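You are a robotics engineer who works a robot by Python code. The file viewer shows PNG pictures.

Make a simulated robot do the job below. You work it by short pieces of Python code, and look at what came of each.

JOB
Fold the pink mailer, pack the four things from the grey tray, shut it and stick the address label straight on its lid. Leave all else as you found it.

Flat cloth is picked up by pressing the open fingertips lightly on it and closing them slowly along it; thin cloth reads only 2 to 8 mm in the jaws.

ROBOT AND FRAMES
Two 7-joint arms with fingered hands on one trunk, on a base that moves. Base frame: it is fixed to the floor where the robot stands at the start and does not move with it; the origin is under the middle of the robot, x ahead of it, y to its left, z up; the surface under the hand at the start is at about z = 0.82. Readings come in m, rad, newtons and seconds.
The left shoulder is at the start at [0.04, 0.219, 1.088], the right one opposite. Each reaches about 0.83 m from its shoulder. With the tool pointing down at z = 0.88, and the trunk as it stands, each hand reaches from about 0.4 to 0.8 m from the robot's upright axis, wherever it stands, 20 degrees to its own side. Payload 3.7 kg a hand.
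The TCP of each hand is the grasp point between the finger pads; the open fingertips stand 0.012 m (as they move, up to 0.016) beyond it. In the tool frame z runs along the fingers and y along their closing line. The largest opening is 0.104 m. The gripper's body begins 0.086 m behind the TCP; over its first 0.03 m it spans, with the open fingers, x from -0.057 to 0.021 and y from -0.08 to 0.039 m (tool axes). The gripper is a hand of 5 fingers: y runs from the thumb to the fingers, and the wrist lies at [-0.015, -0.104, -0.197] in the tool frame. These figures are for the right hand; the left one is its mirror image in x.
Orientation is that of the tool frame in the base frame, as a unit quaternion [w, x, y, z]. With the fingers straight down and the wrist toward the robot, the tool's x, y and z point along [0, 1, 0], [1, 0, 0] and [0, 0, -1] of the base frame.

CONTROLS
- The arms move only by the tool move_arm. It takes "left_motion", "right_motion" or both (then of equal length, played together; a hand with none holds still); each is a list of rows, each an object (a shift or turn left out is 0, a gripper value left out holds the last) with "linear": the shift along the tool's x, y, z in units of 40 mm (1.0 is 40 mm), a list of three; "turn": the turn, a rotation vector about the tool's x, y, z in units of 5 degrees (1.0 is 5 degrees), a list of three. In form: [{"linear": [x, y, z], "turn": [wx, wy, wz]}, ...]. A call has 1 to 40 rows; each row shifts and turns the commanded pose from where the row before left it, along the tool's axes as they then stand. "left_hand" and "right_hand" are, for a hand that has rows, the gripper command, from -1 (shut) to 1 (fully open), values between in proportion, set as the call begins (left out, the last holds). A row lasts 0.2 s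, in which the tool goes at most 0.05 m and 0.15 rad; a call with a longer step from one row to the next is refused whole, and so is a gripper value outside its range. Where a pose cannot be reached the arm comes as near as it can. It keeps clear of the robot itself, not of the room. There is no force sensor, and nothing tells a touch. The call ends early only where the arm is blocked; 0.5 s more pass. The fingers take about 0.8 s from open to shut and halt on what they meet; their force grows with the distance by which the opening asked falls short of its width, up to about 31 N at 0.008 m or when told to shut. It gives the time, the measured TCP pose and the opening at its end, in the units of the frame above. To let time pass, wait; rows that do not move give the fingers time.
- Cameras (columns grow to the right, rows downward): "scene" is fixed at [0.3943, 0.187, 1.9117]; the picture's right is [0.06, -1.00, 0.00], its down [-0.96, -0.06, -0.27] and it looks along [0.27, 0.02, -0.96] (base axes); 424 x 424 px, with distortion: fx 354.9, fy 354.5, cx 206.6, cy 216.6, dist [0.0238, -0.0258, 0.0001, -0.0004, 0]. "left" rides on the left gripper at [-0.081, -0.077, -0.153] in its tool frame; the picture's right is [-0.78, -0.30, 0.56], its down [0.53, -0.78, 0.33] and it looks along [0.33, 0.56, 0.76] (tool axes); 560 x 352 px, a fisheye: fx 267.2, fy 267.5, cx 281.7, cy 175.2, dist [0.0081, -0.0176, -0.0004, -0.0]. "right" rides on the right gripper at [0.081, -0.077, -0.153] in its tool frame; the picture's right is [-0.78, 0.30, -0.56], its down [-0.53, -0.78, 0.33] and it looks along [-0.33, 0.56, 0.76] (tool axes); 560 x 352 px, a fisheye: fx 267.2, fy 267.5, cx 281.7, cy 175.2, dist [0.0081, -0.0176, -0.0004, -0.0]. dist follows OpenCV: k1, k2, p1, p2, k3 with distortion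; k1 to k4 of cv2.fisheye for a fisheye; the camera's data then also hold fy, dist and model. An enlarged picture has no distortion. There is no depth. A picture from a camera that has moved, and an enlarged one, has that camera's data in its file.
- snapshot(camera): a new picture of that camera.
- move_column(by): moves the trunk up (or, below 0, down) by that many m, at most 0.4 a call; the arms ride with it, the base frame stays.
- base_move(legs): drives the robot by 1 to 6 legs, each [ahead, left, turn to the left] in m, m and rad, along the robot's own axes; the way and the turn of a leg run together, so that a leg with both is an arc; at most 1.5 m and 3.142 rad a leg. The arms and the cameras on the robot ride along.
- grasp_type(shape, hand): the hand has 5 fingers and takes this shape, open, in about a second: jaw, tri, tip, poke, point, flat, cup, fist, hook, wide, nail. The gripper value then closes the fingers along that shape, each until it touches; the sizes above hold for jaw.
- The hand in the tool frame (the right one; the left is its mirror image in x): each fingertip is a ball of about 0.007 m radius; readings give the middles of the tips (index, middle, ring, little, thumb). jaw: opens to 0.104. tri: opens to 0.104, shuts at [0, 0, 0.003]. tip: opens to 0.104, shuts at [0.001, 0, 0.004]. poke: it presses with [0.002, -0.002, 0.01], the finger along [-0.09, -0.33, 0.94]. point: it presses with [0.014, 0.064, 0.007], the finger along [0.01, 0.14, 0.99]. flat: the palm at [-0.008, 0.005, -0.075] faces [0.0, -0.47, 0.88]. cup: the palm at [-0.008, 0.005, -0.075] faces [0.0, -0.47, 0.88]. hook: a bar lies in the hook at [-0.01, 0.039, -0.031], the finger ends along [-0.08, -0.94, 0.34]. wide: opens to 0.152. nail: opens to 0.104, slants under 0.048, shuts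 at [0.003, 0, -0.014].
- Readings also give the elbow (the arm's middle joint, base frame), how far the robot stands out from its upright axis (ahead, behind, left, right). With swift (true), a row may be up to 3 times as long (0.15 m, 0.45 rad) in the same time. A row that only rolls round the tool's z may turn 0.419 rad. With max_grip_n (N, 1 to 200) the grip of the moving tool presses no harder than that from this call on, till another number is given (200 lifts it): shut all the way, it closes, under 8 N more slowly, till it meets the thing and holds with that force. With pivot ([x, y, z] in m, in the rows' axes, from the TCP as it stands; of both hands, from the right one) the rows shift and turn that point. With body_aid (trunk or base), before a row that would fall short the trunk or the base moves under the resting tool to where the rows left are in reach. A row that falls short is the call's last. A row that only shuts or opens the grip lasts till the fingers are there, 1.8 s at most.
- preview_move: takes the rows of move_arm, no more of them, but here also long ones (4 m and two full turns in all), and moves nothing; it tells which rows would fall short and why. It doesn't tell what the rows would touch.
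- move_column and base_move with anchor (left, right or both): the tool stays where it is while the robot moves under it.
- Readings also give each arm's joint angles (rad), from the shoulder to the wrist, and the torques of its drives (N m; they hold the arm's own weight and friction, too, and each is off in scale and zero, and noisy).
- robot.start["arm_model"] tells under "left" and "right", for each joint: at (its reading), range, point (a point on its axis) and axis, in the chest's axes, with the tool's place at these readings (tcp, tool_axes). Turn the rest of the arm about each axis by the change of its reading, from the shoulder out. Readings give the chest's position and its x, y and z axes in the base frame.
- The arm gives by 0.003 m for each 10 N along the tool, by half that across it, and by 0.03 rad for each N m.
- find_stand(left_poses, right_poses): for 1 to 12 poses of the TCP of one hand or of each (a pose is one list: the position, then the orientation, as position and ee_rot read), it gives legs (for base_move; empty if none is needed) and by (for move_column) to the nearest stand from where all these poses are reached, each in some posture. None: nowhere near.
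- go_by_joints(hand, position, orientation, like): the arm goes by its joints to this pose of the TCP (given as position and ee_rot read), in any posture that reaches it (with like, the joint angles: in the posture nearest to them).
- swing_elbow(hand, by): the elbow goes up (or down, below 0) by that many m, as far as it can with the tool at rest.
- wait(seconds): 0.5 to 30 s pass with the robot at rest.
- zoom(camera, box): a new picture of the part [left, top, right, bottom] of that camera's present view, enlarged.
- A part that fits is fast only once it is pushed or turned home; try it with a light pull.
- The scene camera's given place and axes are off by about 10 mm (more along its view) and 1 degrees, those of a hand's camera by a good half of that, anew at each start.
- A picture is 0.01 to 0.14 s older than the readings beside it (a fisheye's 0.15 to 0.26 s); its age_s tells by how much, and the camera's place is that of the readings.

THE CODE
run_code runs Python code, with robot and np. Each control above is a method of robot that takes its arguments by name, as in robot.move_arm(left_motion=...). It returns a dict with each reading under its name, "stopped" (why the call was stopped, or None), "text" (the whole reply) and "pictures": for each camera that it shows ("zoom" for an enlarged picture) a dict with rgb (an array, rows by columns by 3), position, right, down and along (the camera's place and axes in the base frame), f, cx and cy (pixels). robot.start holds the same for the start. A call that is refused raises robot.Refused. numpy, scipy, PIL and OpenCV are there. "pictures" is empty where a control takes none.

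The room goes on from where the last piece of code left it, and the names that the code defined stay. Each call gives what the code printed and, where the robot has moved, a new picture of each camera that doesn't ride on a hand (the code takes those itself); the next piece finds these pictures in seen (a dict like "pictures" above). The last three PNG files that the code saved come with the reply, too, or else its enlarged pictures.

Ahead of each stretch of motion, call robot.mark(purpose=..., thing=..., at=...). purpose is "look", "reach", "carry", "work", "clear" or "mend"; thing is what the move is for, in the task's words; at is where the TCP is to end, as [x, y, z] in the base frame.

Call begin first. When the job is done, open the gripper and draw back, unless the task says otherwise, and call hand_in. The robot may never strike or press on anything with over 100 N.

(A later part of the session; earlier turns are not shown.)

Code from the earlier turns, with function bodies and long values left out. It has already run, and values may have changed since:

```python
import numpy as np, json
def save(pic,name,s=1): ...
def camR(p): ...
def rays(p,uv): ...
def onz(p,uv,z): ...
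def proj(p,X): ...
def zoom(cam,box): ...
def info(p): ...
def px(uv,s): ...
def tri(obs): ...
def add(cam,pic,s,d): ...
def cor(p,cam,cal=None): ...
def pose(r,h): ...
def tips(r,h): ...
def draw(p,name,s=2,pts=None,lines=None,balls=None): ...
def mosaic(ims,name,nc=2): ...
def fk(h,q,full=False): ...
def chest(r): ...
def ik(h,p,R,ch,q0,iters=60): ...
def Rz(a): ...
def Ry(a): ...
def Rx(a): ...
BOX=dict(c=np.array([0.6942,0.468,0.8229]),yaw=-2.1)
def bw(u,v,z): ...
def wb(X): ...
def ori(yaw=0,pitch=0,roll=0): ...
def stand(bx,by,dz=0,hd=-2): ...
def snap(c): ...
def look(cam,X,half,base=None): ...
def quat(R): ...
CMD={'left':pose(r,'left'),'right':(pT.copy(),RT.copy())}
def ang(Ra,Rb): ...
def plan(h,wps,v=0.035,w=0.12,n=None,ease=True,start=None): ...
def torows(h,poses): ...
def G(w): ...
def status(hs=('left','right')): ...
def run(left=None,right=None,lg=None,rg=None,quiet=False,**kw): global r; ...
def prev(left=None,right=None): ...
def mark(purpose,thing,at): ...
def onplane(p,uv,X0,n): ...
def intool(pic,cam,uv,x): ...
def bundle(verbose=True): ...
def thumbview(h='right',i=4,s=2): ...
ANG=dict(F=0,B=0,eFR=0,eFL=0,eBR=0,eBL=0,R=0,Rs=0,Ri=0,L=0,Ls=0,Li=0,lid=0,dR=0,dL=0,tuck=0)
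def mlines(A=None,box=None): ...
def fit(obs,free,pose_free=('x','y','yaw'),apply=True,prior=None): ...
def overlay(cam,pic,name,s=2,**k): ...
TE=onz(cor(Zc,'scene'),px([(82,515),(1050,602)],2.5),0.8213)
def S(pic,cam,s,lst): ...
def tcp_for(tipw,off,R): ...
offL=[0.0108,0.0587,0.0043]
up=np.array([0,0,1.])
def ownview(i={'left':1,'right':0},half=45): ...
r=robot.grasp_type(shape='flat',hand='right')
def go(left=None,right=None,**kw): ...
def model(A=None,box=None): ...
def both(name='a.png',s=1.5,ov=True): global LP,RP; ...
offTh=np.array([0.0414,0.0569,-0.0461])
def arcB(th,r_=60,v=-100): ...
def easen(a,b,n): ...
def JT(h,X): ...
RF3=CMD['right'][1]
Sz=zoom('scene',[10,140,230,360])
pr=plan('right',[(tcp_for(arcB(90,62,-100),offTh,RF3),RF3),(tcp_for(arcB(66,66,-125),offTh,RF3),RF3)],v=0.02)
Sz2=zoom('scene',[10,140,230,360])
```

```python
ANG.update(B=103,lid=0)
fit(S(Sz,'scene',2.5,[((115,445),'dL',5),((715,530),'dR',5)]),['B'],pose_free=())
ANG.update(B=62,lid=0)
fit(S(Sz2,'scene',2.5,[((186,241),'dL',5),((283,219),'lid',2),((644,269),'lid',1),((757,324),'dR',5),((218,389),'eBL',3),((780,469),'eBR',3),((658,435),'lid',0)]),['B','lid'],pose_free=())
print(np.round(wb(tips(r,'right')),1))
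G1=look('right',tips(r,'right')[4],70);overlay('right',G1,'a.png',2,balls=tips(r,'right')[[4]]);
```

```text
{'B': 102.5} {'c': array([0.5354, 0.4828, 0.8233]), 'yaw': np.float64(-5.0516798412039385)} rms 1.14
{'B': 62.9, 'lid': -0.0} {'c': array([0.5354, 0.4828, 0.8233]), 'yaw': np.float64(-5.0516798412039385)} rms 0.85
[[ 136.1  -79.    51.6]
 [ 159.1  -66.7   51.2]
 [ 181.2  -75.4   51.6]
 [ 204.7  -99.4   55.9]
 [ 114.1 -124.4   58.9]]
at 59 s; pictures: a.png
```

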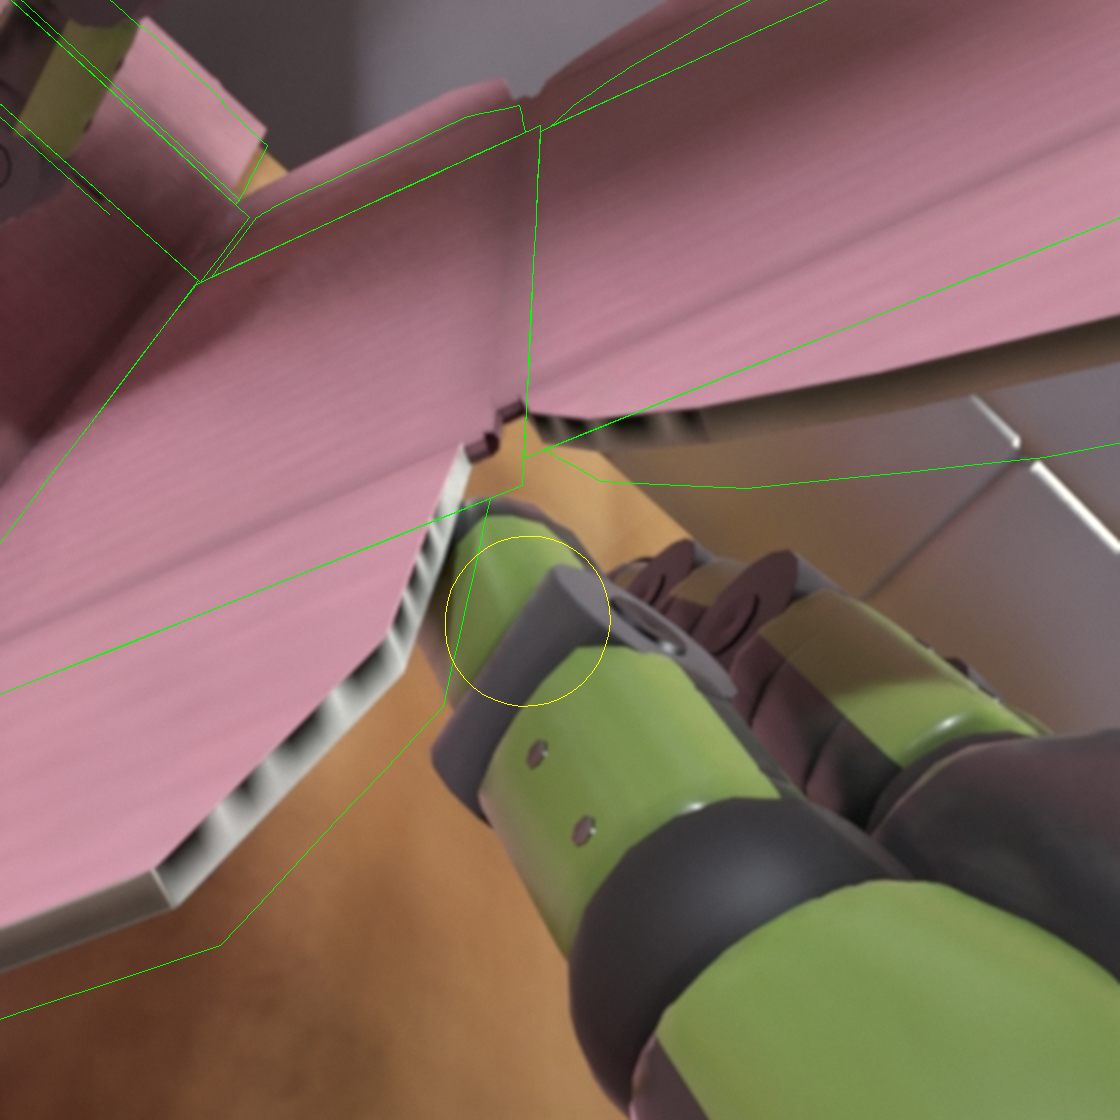

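```python
def arcLid(th,lam,s=78,v=-25,gap=9):
    t=np.radians(th);l=np.radians(th+lam)
    return bw(75+72.5*np.cos(t)+s*np.cos(l)+gap*np.sin(l),v,72.5*np.sin(t)+s*np.sin(l)-gap*np.cos(l))
RH2=ori(-20,1.0);ph=tcp_for(bw(63,217,-2.5),offL,RH2)
p0,R0_=CMD['left']
wl=[(p0+up*0.022,R0_),(tcp_for(bw(52,70,32),offL,ori(-12,-1)),ori(-12,-1)),(tcp_for(bw(57,200,24),offL,ori(-19,0)),ori(-19,0)),(tcp_for(bw(63,217,10),offL,RH2),RH2),(ph,RH2)]
pl=plan('left',wl,v=0.028)
RF4=ori(90,22)
pr=plan('right',[(tcp_for(arcLid(61,0,40,-110,16),offTh,RF4),RF4),(tcp_for(arcLid(62,0,78,-25,12),offTh,RF4),RF4)],n=len(pl))
prev(left=pl,right=pr)
mark('reach','pink mailer back wall',pr[-1][0])
go(left=pl,right=pr)
print(np.round(wb(tips(r,'left')),1))
both(s=2);Sz=zoom('scene',[10,140,230,360]);overlay('scene',Sz,'b.png',2.5);
```

```text
13 rows: every row is in reach
left fingertips at the last pose, as now bent (base frame): [[0.61, 0.679, 0.823], [0.617, 0.694, 0.822], [0.625, 0.709, 0.826], [0.629, 0.724, 0.845], [0.506, 0.734, 0.821]]
right fingertips at the last pose, as now bent (base frame): [[0.72, 0.486, 0.946], [0.744, 0.495, 0.945], [0.765, 0.484, 0.946], [0.785, 0.457, 0.95], [0.693, 0.444, 0.952]]
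t 62.1
left box [  4.  228.7   9.8] err mm [-0.1  1.7  9. ] deg [-0.5 -1.3  0.1] w 0.1034 q [ 0.91  1.46 -1.13  2.32  1.   -0.86  0.61] tq [0.98, 3.64, 0.27, -0.2, 0.19, -1.06, -0.3]
right box [195.5 -61.   63.4] err mm [-2.1 -0.5  0.2] deg [ 0.  -0.1  0.2] w 0.0962 q [ 1.24  0.47 -1.13  1.15  2.06 -1.11 -1.1 ] tq [17.72, 0.34, 6.93, 2.82, 1.13, 0.76, 0.27]
[[ 56.6 202.1   9.7]
 [ 64.6 218.4   9.2]
 [ 65.9 234.2  11.8]
 [ 71.4 249.8  31.2]
 [-51.9 249.3   5.7]]
at 62 s; pictures: scene, a.png, b.png
```

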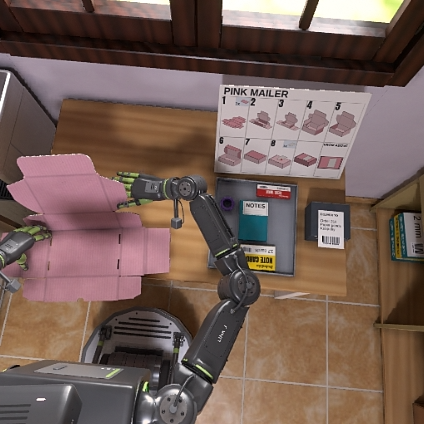

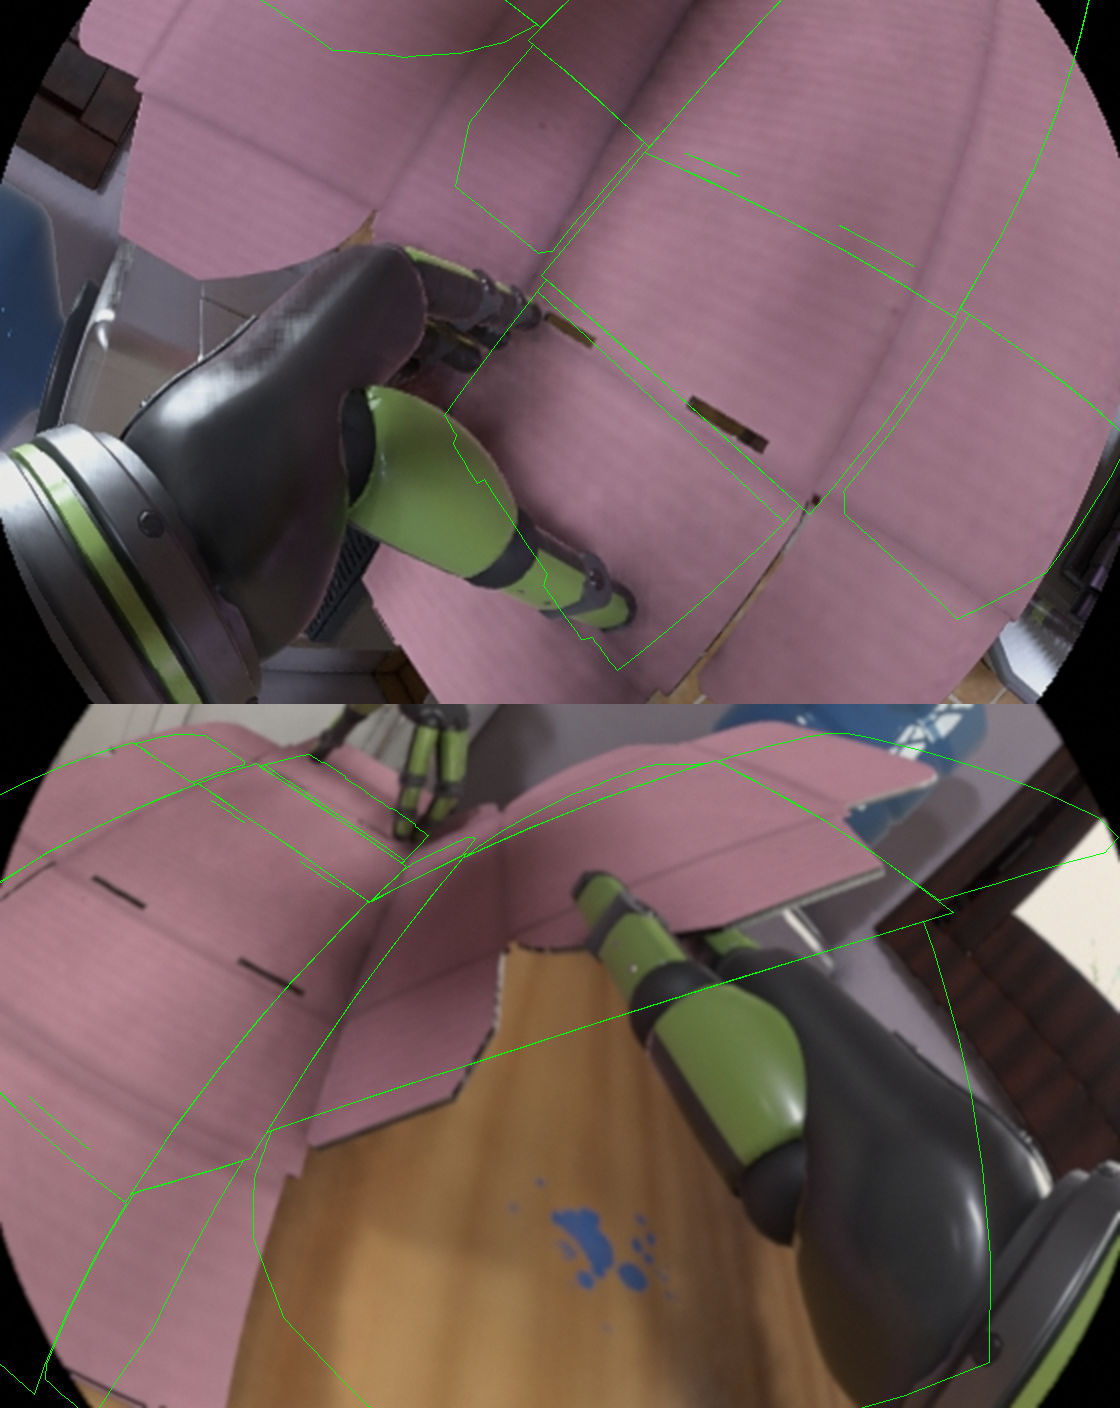

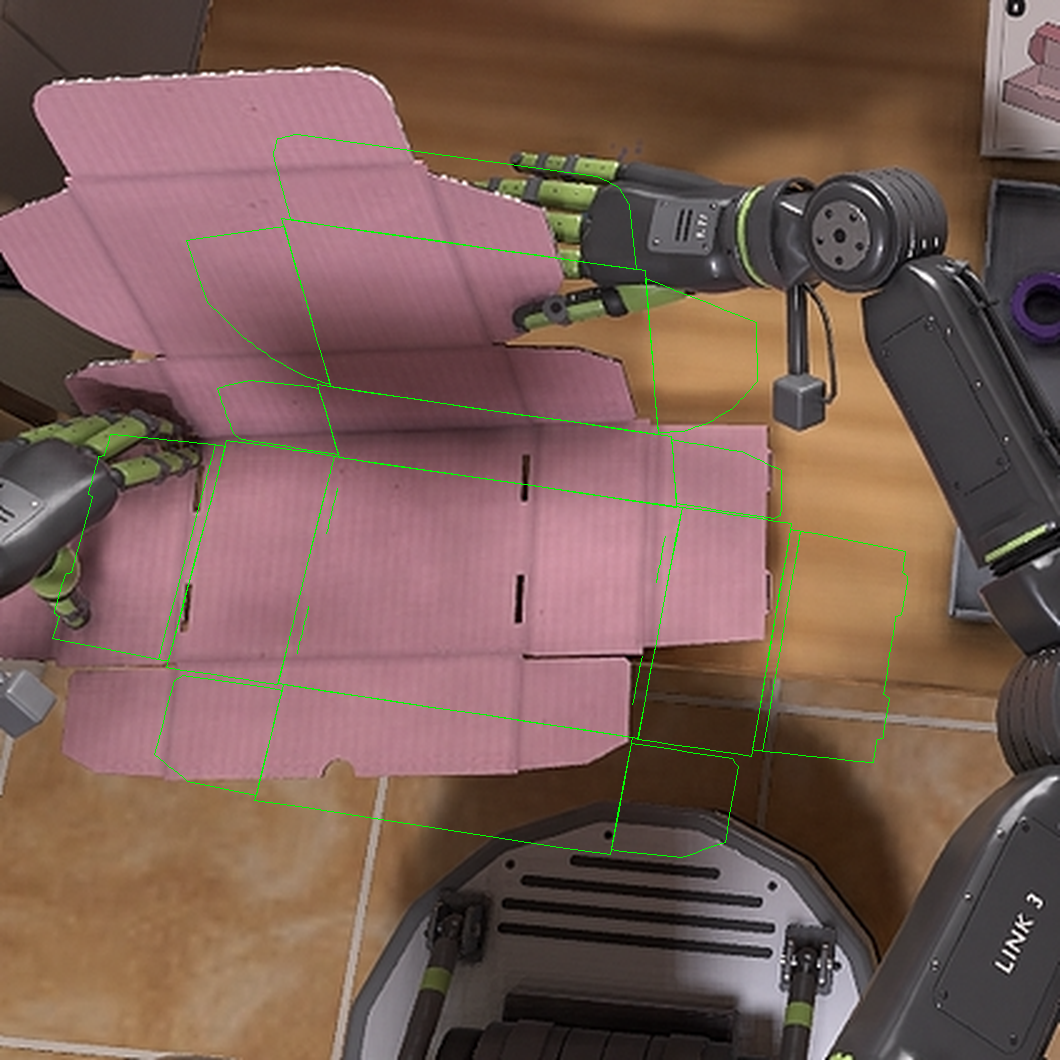

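```python
BOX['c']=BOX['c']+[0.03,0.085,0];BOX['yaw']+=9;ANG.update(B=55,lid=0)
fit(S(Sz,'scene',2.5,[((767,426),'Ri',10),((764,639),'Ri',1),((526,456),'slotRf',0),((525,500),'slotRf',1),((520,576),'slotRn',1),((519,622),'slotRn',0),((517,774),'F',1),((66,180),'lid',2),((427,162),'lid',1),((66,378),'eBL',3),((616,358),'eBR',3),((505,344),'lid',0)])+S(LP,'left',2,[((690,401),'slotLn',1),((766,446),'slotLn',0),((594,343),'slotLf',1),((137,88),'lid',2)]),['B','lid'])
RPo=[(c,p,uv,pn,i) for c,p,uv,pn,i in S(RP,'right',2,[((884,868),'dR',5)]) ]
print('table edge',wb(TE));print(np.round(wb(tips(r,'right')),1));print(np.round(wb(tips(r,'left')),1))
M=model();print(np.round(wb(M['dR'])));print(M['dL'])
both(s=2);Sz=zoom('scene',[0,130,220,350]);overlay('scene',Sz,'b.png',2.5);
```

```text
{'B': 54.9, 'lid': 8.3} {'c': array([0.5634, 0.571 , 0.8233]), 'yaw': np.float64(5.752362754615218)} rms 5.61
table edge [[ -35.348   177.6938   -2.0323]
 [-156.764  -749.5073   -2.0323]]
[[ 146.6 -100.4  121.9]
 [ 171.7  -93.7  121.7]
 [ 191.3 -107.3  122.1]
 [ 208.6 -136.   126.3]
 [ 107.5 -139.9  128. ]]
[[ 56.9 102.9   9.7]
 [ 67.7 117.4   9.2]
 [ 72.  132.8  11.8]
 [ 80.3 147.   31.2]
 [-40.9 169.6   5.7]]
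[[ 118. -105.   61.]
 [ 120. -121.   66.]
 [ 125. -137.   75.]
 [ 133. -153.   91.]
 [ 145. -168.  116.]
 [ 168. -168.  162.]
 [ 179. -105.  183.]]
[[0.6698 0.6872 0.8844]
 [0.6705 0.7034 0.8889]
 [0.6738 0.7198 0.8987]
 [0.6803 0.7365 0.9148]
 [0.691  0.7532 0.9393]
 [0.7141 0.7555 0.9853]
 [0.7308 0.6934 1.0059]]
at 62 s; pictures: a.png, b.png
```

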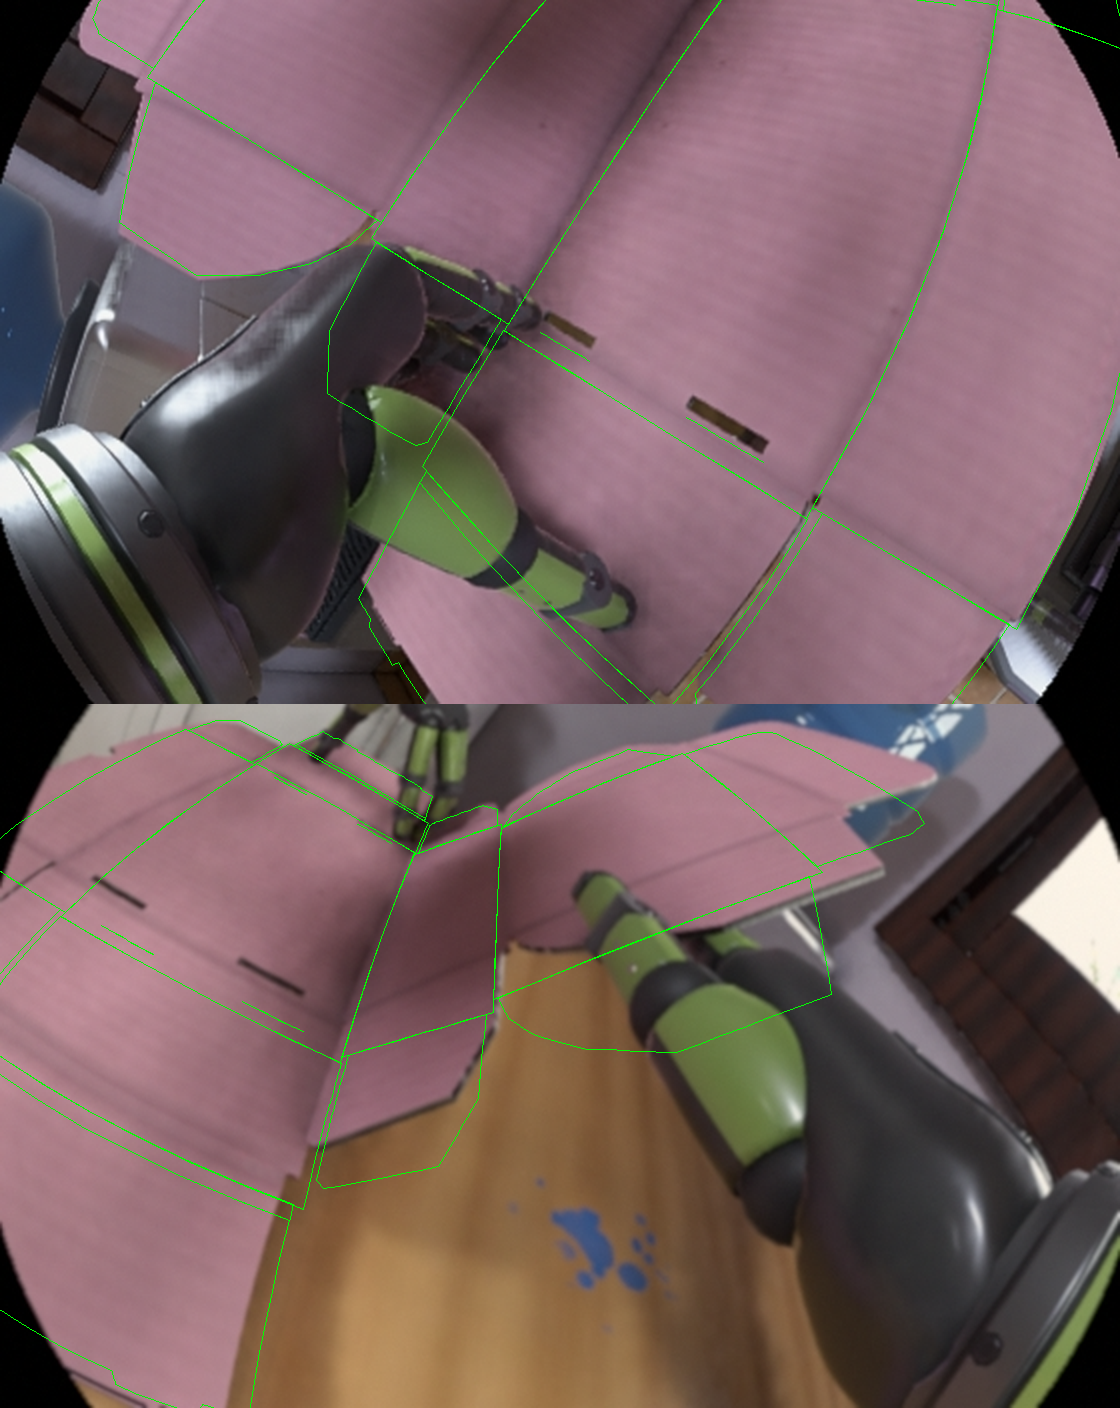

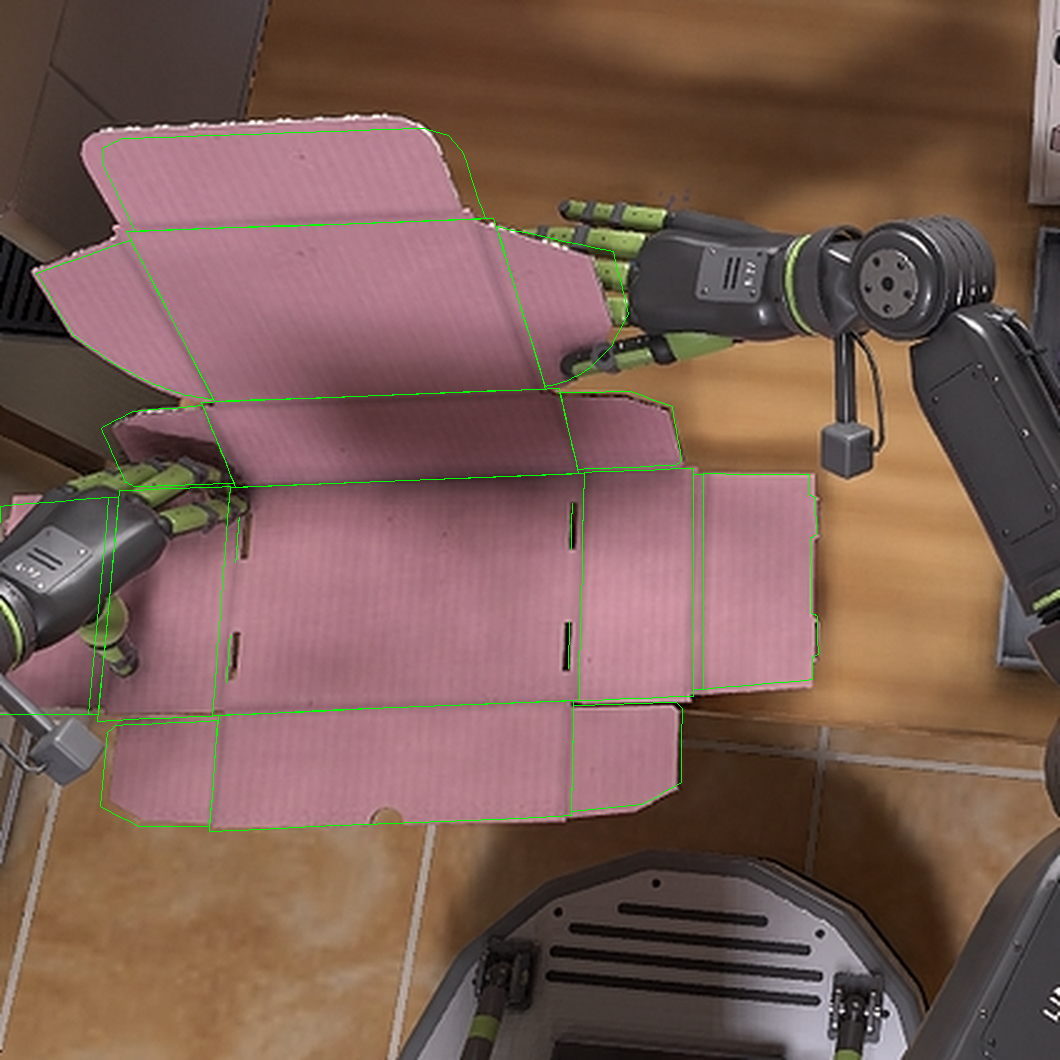

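```python
obs=S(Sz,'scene',2.5,[((814,475),'Ri',10),((811,686),'Ri',1),((574,503),'slotRf',0),((572,548),'slotRf',1),((568,623),'slotRn',1),((566,670),'slotRn',0),((565,821),'F',1),((114,228),'lid',2),((474,209),'lid',1),((114,425),'eBL',3),((664,405),'eBR',3),((552,391),'lid',0),((31,272),'dL',5),((591,257),'dR',5)])+S(LP,'left',2,[((690,401),'slotLn',1),((766,446),'slotLn',0),((594,343),'slotLf',1),((137,88),'lid',2),((198,280),'dL',4),((119,232),'dL',5),((1019,620),'F',2)])+S(RP,'right',2,[((884,168-0),'dR',5),((93,174),'slotRn',0),((145,203),'slotRn',1),((239,257),'slotRf',1),((302,289),'slotRf',0),((455,397),'eBR',3)])
fit(obs,['B','lid','dR'],pose_free=('x','y','z','yaw','tilt','roll'))
print(np.round(wb(tips(r,'right')),1));M=model();print(np.round(wb(M['dR'])));print(np.round(wb(M['base'])))
both(s=2);overlay('scene',Sz,'b.png',2.5);
```

```text
{'B': 58.1, 'lid': 3.8, 'dR': 9.4} {'c': array([0.5615, 0.5644, 0.8379]), 'yaw': np.float64(3.9988121697148555), 'tilt': np.float64(0.3207142186040469), 'roll': np.float64(-5.635944496472846)} rms 2.2
[[ 151.9  -89.4  107.4]
 [ 176.8  -82.   107.1]
 [ 196.8  -95.   107.5]
 [ 214.9 -123.2  111.7]
 [ 114.  -130.1  113.4]]
[[ 115.  -98.   73.]
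 [ 115. -113.   80.]
 [ 118. -128.   92.]
 [ 124. -142.  111.]
 [ 135. -155.  138.]
 [ 159. -150.  183.]
 [ 179.  -86.  192.]]
[[ -75. -116.   12.]
 [  75. -116.   11.]
 [  75.  116.  -12.]
 [ -75.  116.  -11.]]
at 62 s; pictures: a.png, b.png
```

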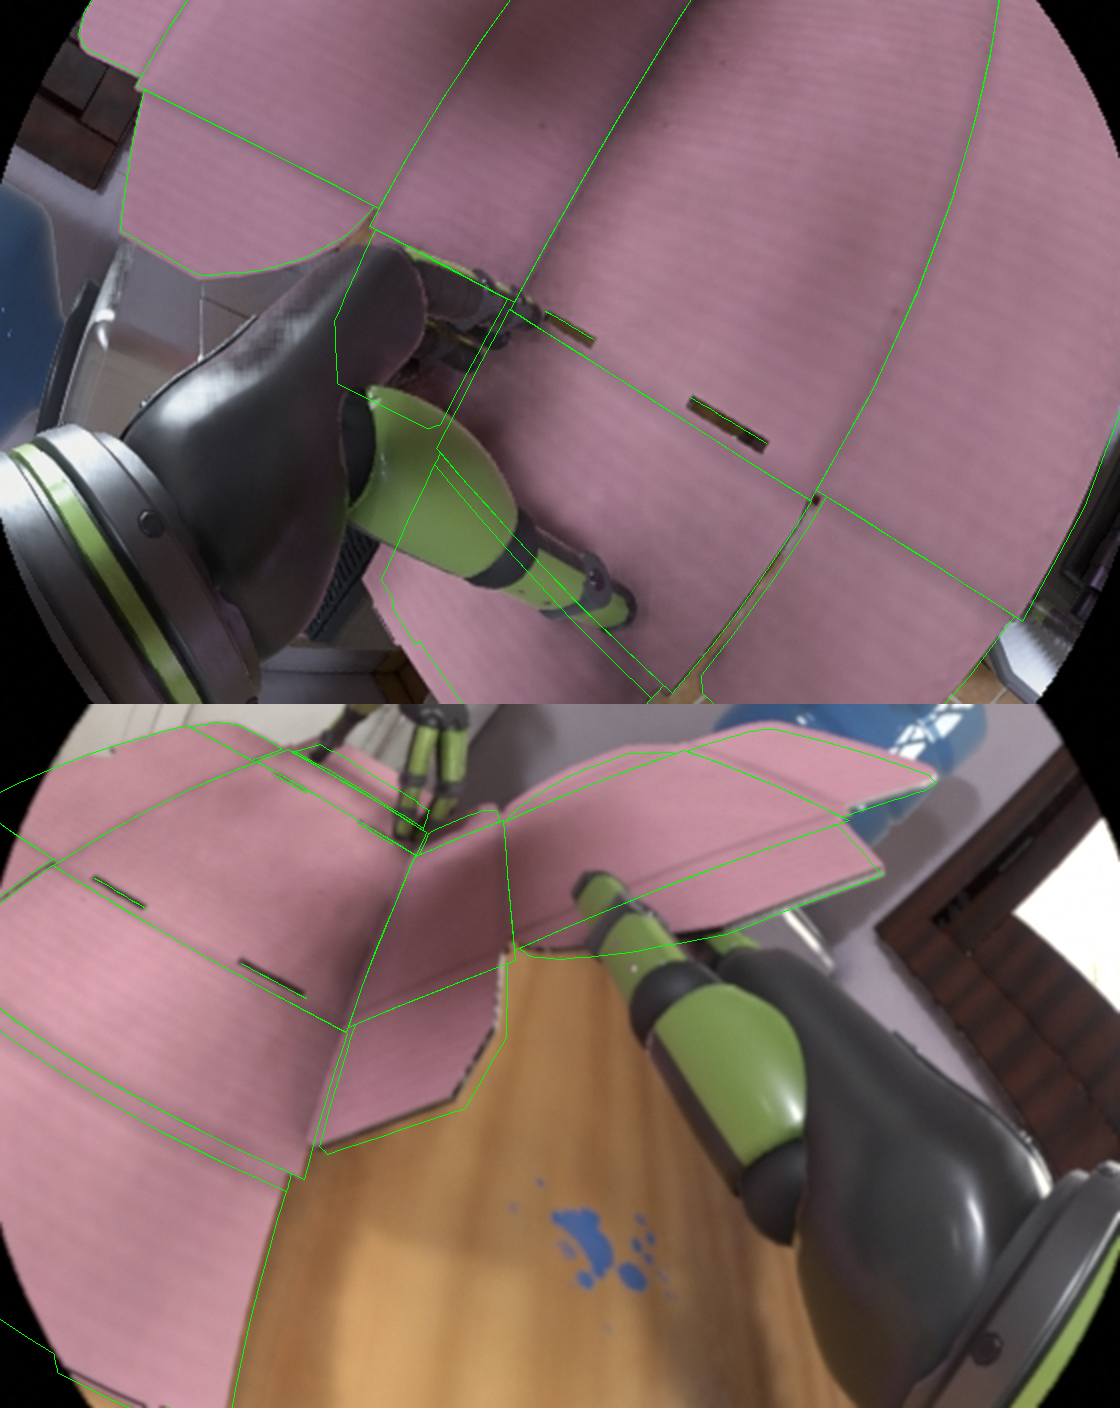

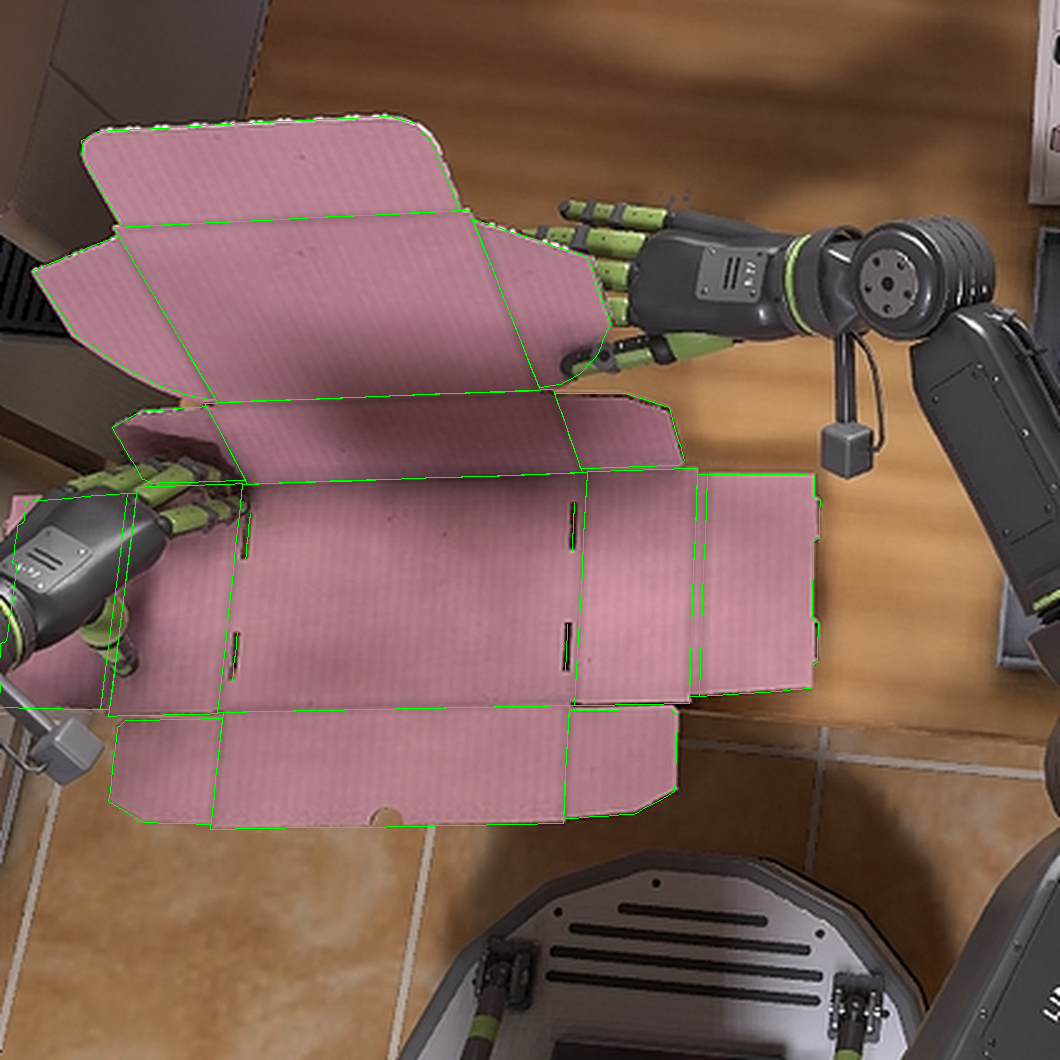

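```python
BOX.pop('tilt');BOX.pop('roll');BOX['c'][2]=0.8233;ANG.update(dR=0,lid=0)
p0,R0_=CMD['right'];ev=Rz(BOX['yaw'])[:,1];eu=Rz(BOX['yaw'])[:,0]
wr=[(p0-ev*0.045-up*0.008,R0_),(p0-ev*0.068-up*0.045+eu*0.012,R0_),(p0-ev*0.075-up*0.092+eu*0.035,R0_)]
mark('mend','pink mailer back wall',wr[-1][0])
go(right=plan('right',wr,v=0.018))
print(np.round(wb(tips(r,'right')),1))
both(s=2);Sz=zoom('scene',[0,130,220,350]);overlay('scene',Sz,'b.png',2.5);
```

```text
t 64.7
left box [  8.7 145.8   8.8] err mm [0.7 2.  8. ] deg [-0.5 -1.   0.1] w 0.104 q [ 0.91  1.46 -1.13  2.32  1.   -0.86  0.61] tq [0.43, 4.1, 0.26, -0.43, 0.28, -0.88, -0.26]
right box [ 187.4 -245.   -29.6] err mm [-1.6  0.5 -0.8] deg [-0.1 -0.   0.3] w 0.0962 q [ 1.18  0.34 -1.07  0.59  2.11 -1.31 -1.55] tq [17.96, 1.69, 3.69, 2.53, 0.89, 0.07, 0.22]
[[ 188.6 -164.1   29.5]
 [ 212.5 -156.3   28.5]
 [ 232.5 -169.2   28.9]
 [ 250.7 -197.4   33.1]
 [ 152.8 -204.4   34.4]]
at 65 s; pictures: scene, a.png, b.png
```

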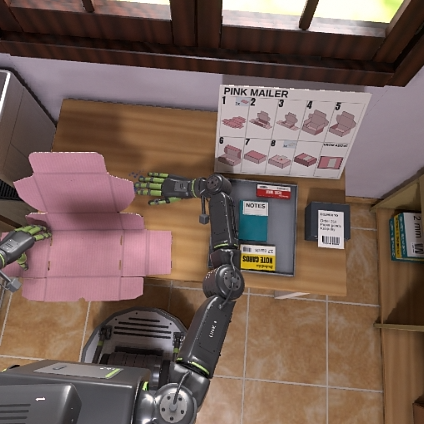

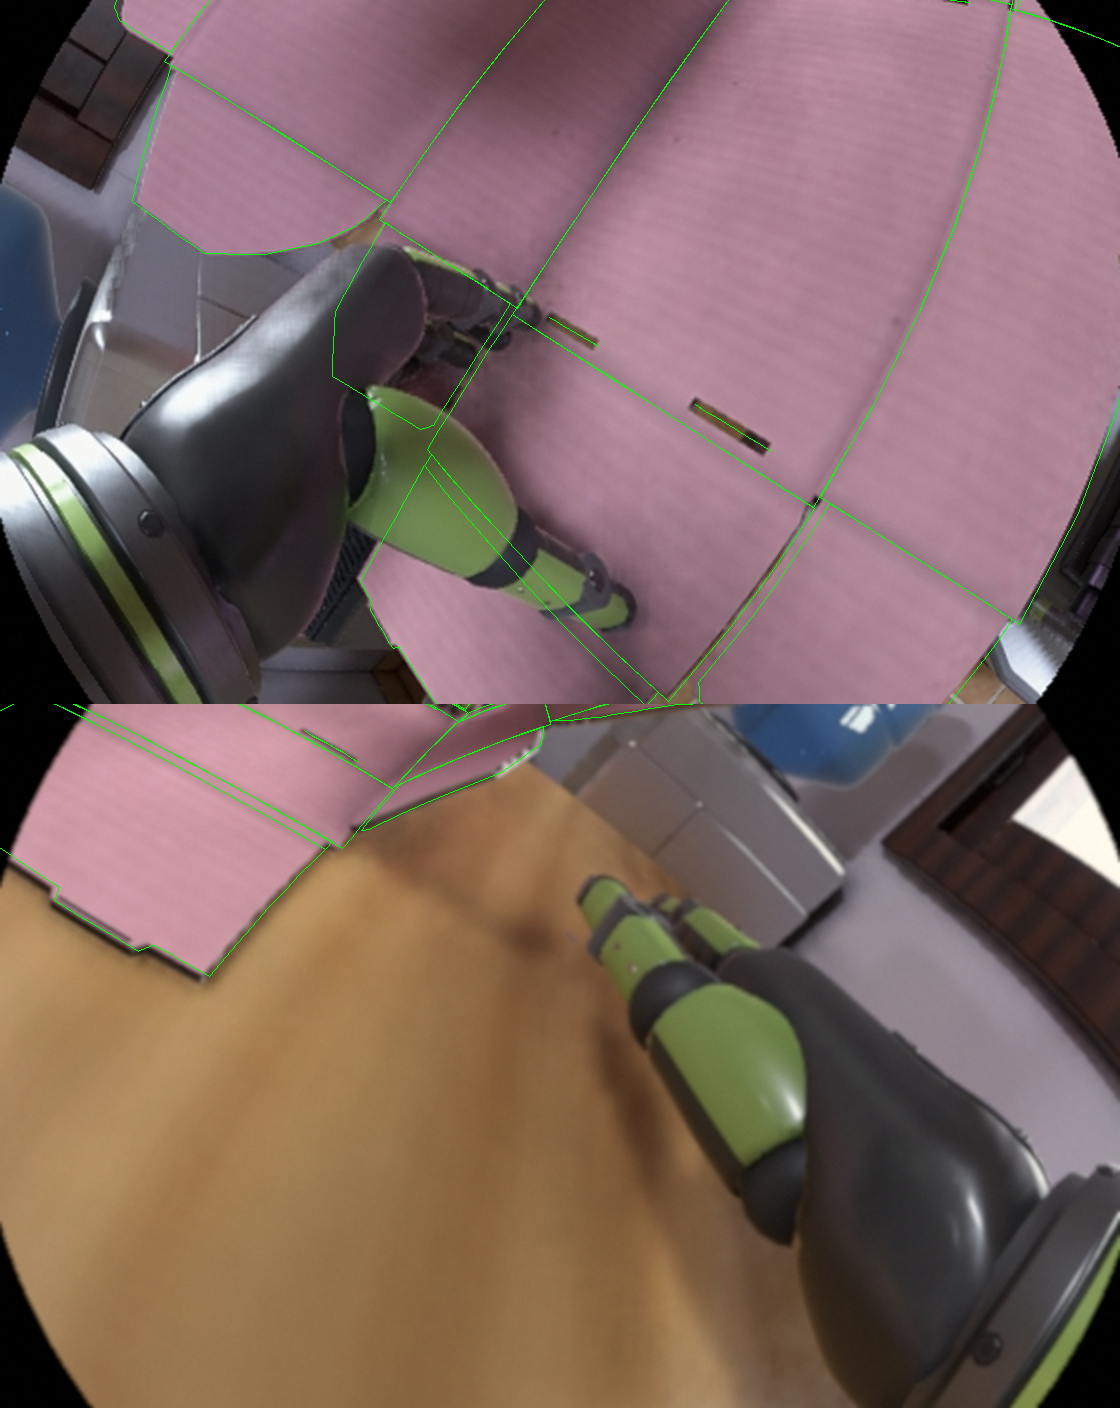

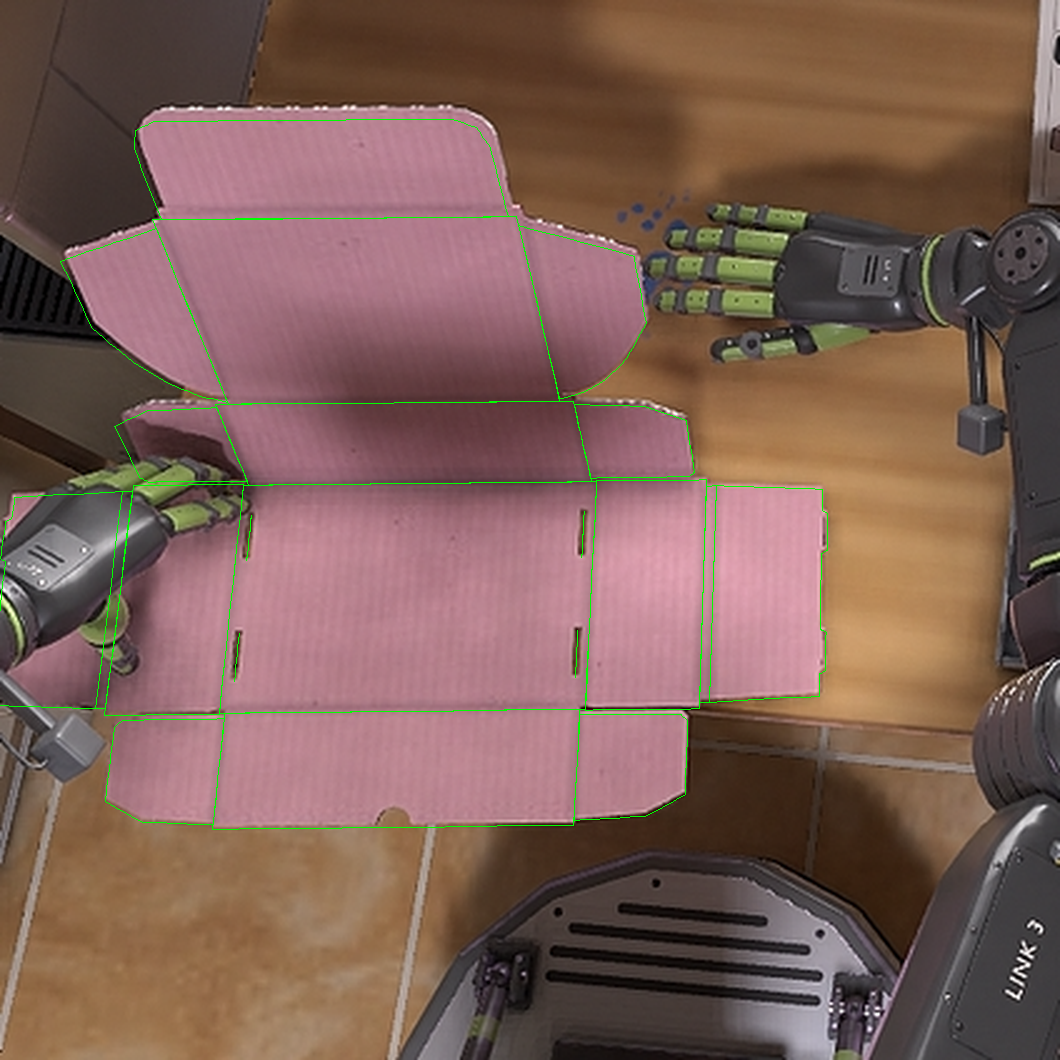

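```python
fit(S(Sz,'scene',2.5,[((824,488),'Ri',10),((821,695),'Ri',1),((583,510),'slotRf',0),((576,673),'slotRn',0),((573,822),'F',1),((160,208),'lid',2),((519,206),'lid',1),((64,251),'dL',5),((640,251),'dR',5),((686,412),'eBR',3)])+S(LP,'left',2,[((693,404),'slotLn',1),((768,449),'slotLn',0),((597,345),'slotLf',1),((1019,621),'F',2)]),['B','lid'])
print('edge',wb(TE))
RF5=ori(86,22)
wr=[(tcp_for(bw(125,-150,22),offTh,RF5),RF5),(tcp_for(bw(103,-99,18),offTh,RF5),RF5)]
mark('mend','pink mailer',wr[-1][0])
go(left=plan('left',[(CMD['left'][0]+up*0.005,CMD['left'][1])],n=2),right=plan('right',wr,v=0.025))
piv=bw(10,140,0);Rr=Rz(-7.5)
pe=piv+Rr@(bw(96,-97,18)-piv);RF6=Rz(-3)@RF5
go(right=plan('right',[(tcp_for(pe,offTh,RF6),RF6)],n=6))
BOX['c']=piv+Rr@(BOX['c']-piv);BOX['yaw']-=7.5
both(s=2);Sz=zoom('scene',[0,130,220,350]);overlay('scene',Sz,'b.png',2.5);
```

```text
{'B': 52.4, 'lid': 5.5} {'c': array([0.563 , 0.5644, 0.8233]), 'yaw': np.float64(3.943420283937864)} rms 1.33
edge [[ -40.1459  183.0783   -2.    ]
 [-132.2326 -747.4934   -2.    ]]
t 67.1
left box [  6.8 146.4  10.1] err mm [0.4 2.4 4.3] deg [-0.4 -0.6 -0.1] w 0.0939 q [ 0.92  1.46 -1.13  2.31  1.02 -0.87  0.59] tq [3.71, 4.2, 2.11, 0.01, -0.22, -0.19, -0.04]
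right box [ 139.8 -138.5  -46.5] err mm [-2.  -1.2 -0.4] deg [-0.3  0.2  0.3] w 0.0962 q [ 1.09  0.33 -1.14  0.95  2.05 -1.11 -1.36] tq [17.02, 0.61, 5.23, 2.61, 1.03, 0.01, 0.14]
t 69.0
left box [  6.3 146.7  10.3] err mm [-0.1  2.6  4.5] deg [-0.3 -0.7 -0.3] w 0.0936 q [ 0.92  1.46 -1.13  2.32  1.02 -0.87  0.59] tq [4.03, 3.93, 2.11, -0.08, -0.27, -0.02, 0.07]
right box [  98.8 -146.5  -46. ] err mm [-2.3 -0.   0.1] deg [-0.3  0.2  0.3] w 0.0962 q [ 1.03  0.51 -1.19  1.28  2.02 -0.95 -1.2 ] tq [15.69, 0.46, 6.24, 3.04, 1.22, 0.0, 0.12]
at 71 s; pictures: scene, a.png, b.png
```

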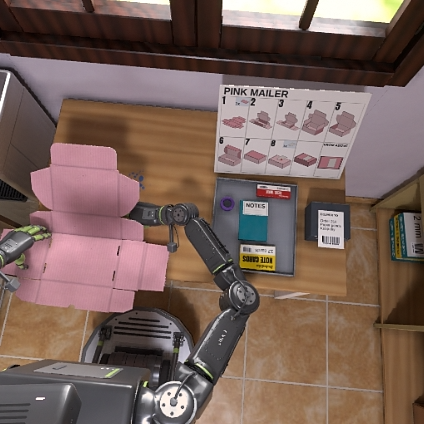

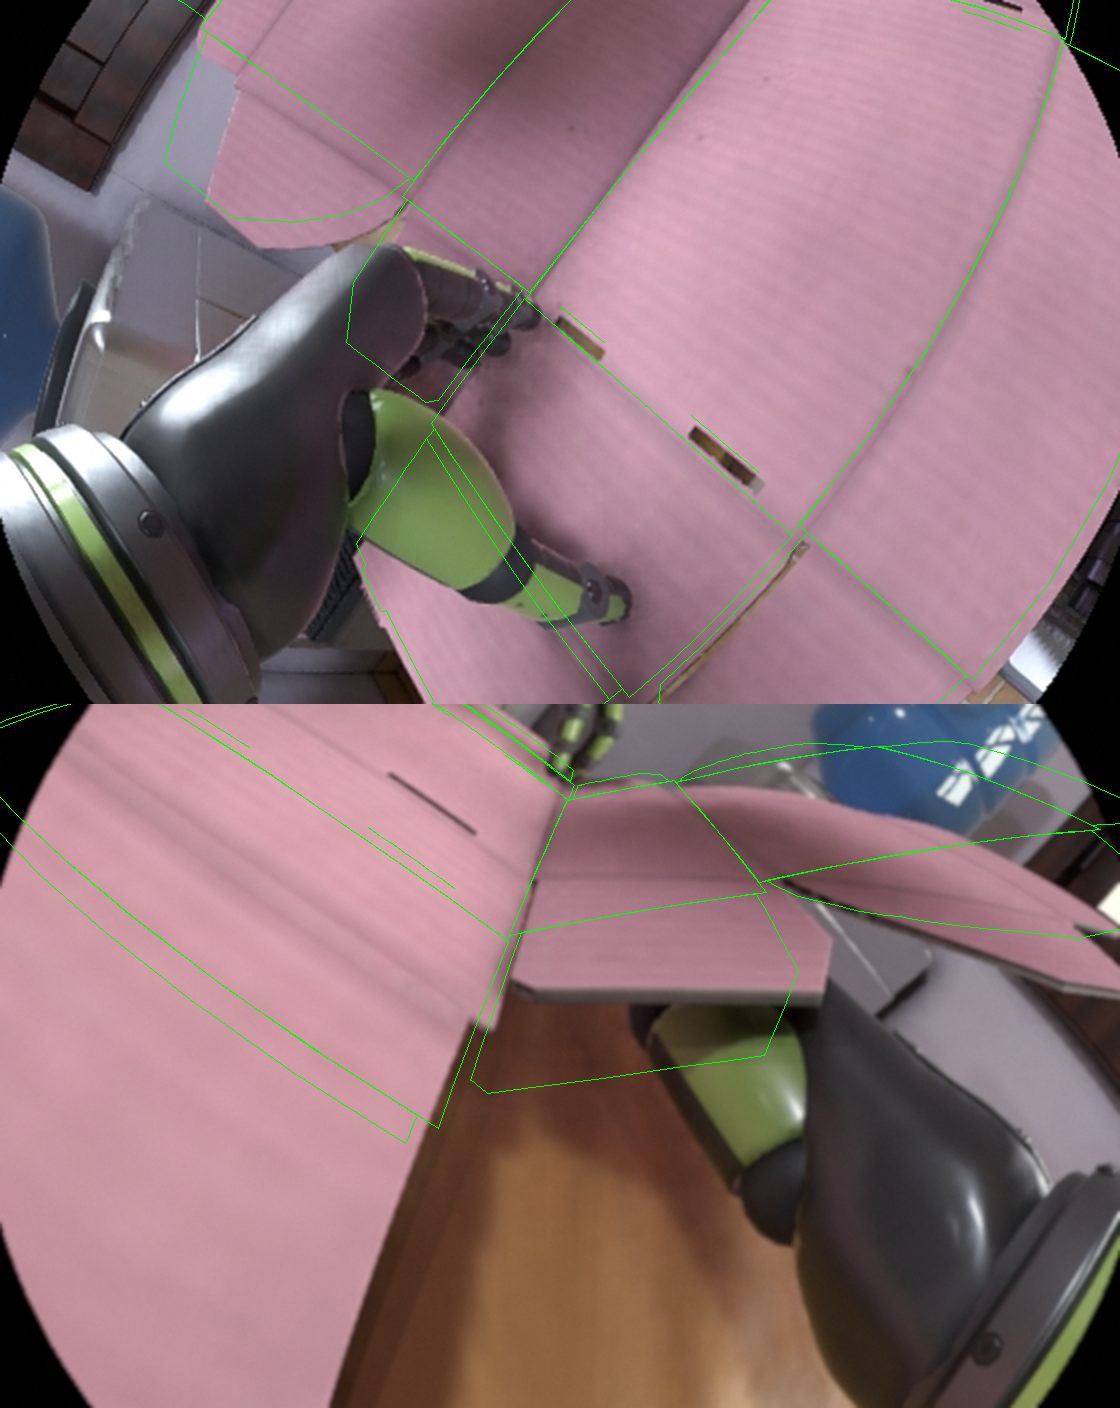

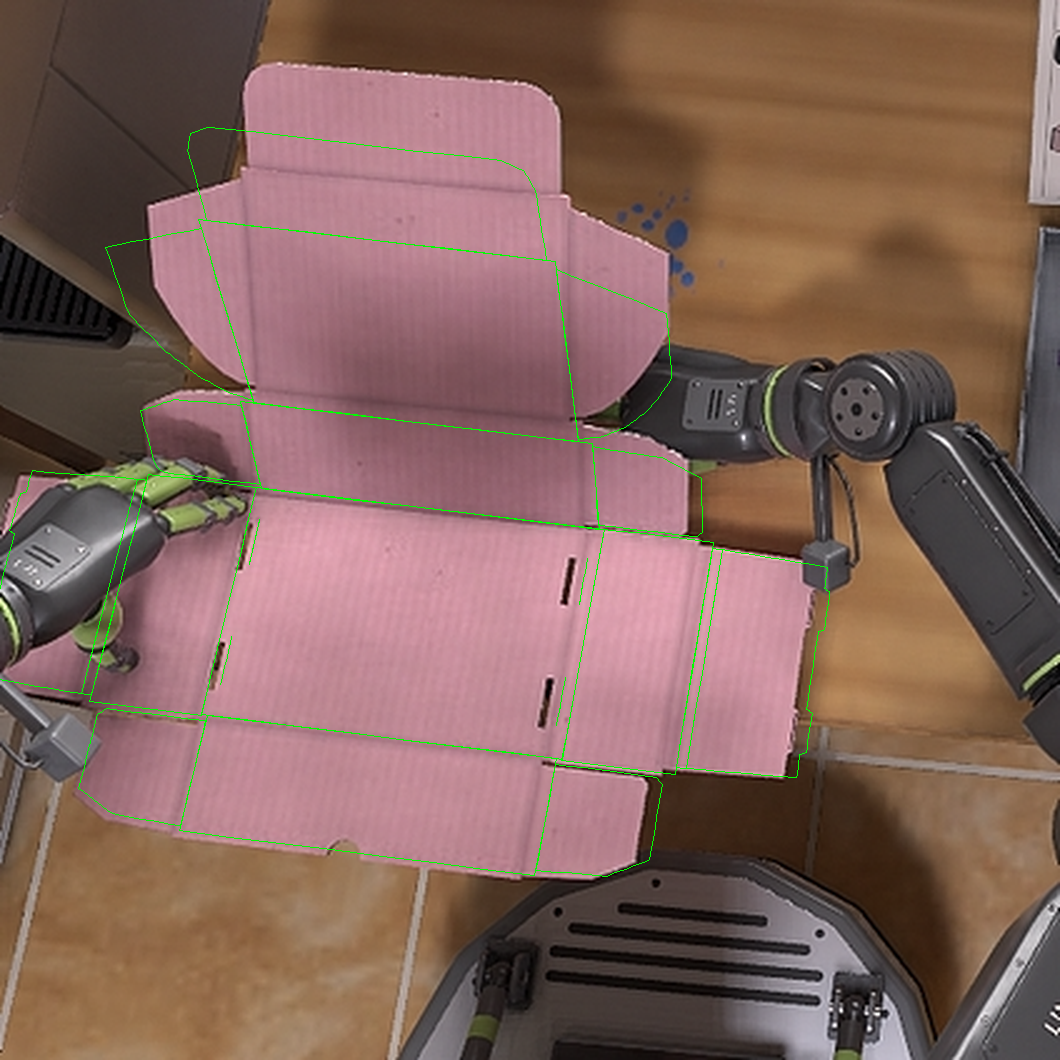

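```python
ANG.update(B=42,lid=0)
obs=S(Sz,'scene',2.5,[((786,775),'Ri',1),((572,559),'slotRf',0),((564,604),'slotRf',1),((549,680),'slotRn',1),((542,727),'slotRn',0),((522,878),'F',1),((175,834),'F',2),((243,167),'lid',2),((570,196),'lid',1),((147,207),'dL',5),((670,255),'dR',5),((687,461),'eBR',3),((571,419),'lid',0),((21,477),'Li',10)])+S(LP,'left',2,[((693,431),'slotLn',1),((760,487),'slotLn',0),((601,356),'slotLf',1),((558,320),'slotLf',0),((235,75),'lid',2),((207,195),'dL',5)])+S(RP,'right',2,[((389,70),'slotRf',1),((475,129),'slotRf',0),((824,289),'eBR',3)])
fit(obs,['B','lid'],pose_free=('x','y','z','yaw','tilt','roll'))
print(np.round(wb(tips(r,'left')),1));print(np.round(wb(tips(r,'right')),1));print(wb(TE))
G1=look('left',tips(r,'left')[1],70);G2=look('right',tips(r,'left')[1],40)
mosaic([overlay('left',G1,'a.png',1.5,balls=tips(r,'left')),overlay('right',G2,'a.png',1.5,balls=tips(r,'left'))],'a.png')
```

```text
{'B': 34.0, 'lid': -1.8} {'c': array([0.5416, 0.5703, 0.8327]), 'yaw': np.float64(-3.3248441272253735), 'tilt': np.float64(-3.5594686010187364), 'roll': np.float64(-2.424767869385735)} rms 3.44
[[ 61.1 113.    0.2]
 [ 67.9 130.7  -1.5]
 [ 73.9 143.7   2.1]
 [ 77.9 160.1  21.6]
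 [-42.8 163.5  -1.4]]
[[ 126.7  -57.3    3.4]
 [ 148.9  -45.6    2.2]
 [ 170.7  -55.2    2.6]
 [ 193.3  -80.     6.9]
 [  98.3 -102.4    9.3]]
[[ -41.214   171.7984  -11.4113]
 [ -14.8293 -762.9463  -11.4113]]
at 74 s; pictures: a.png
```

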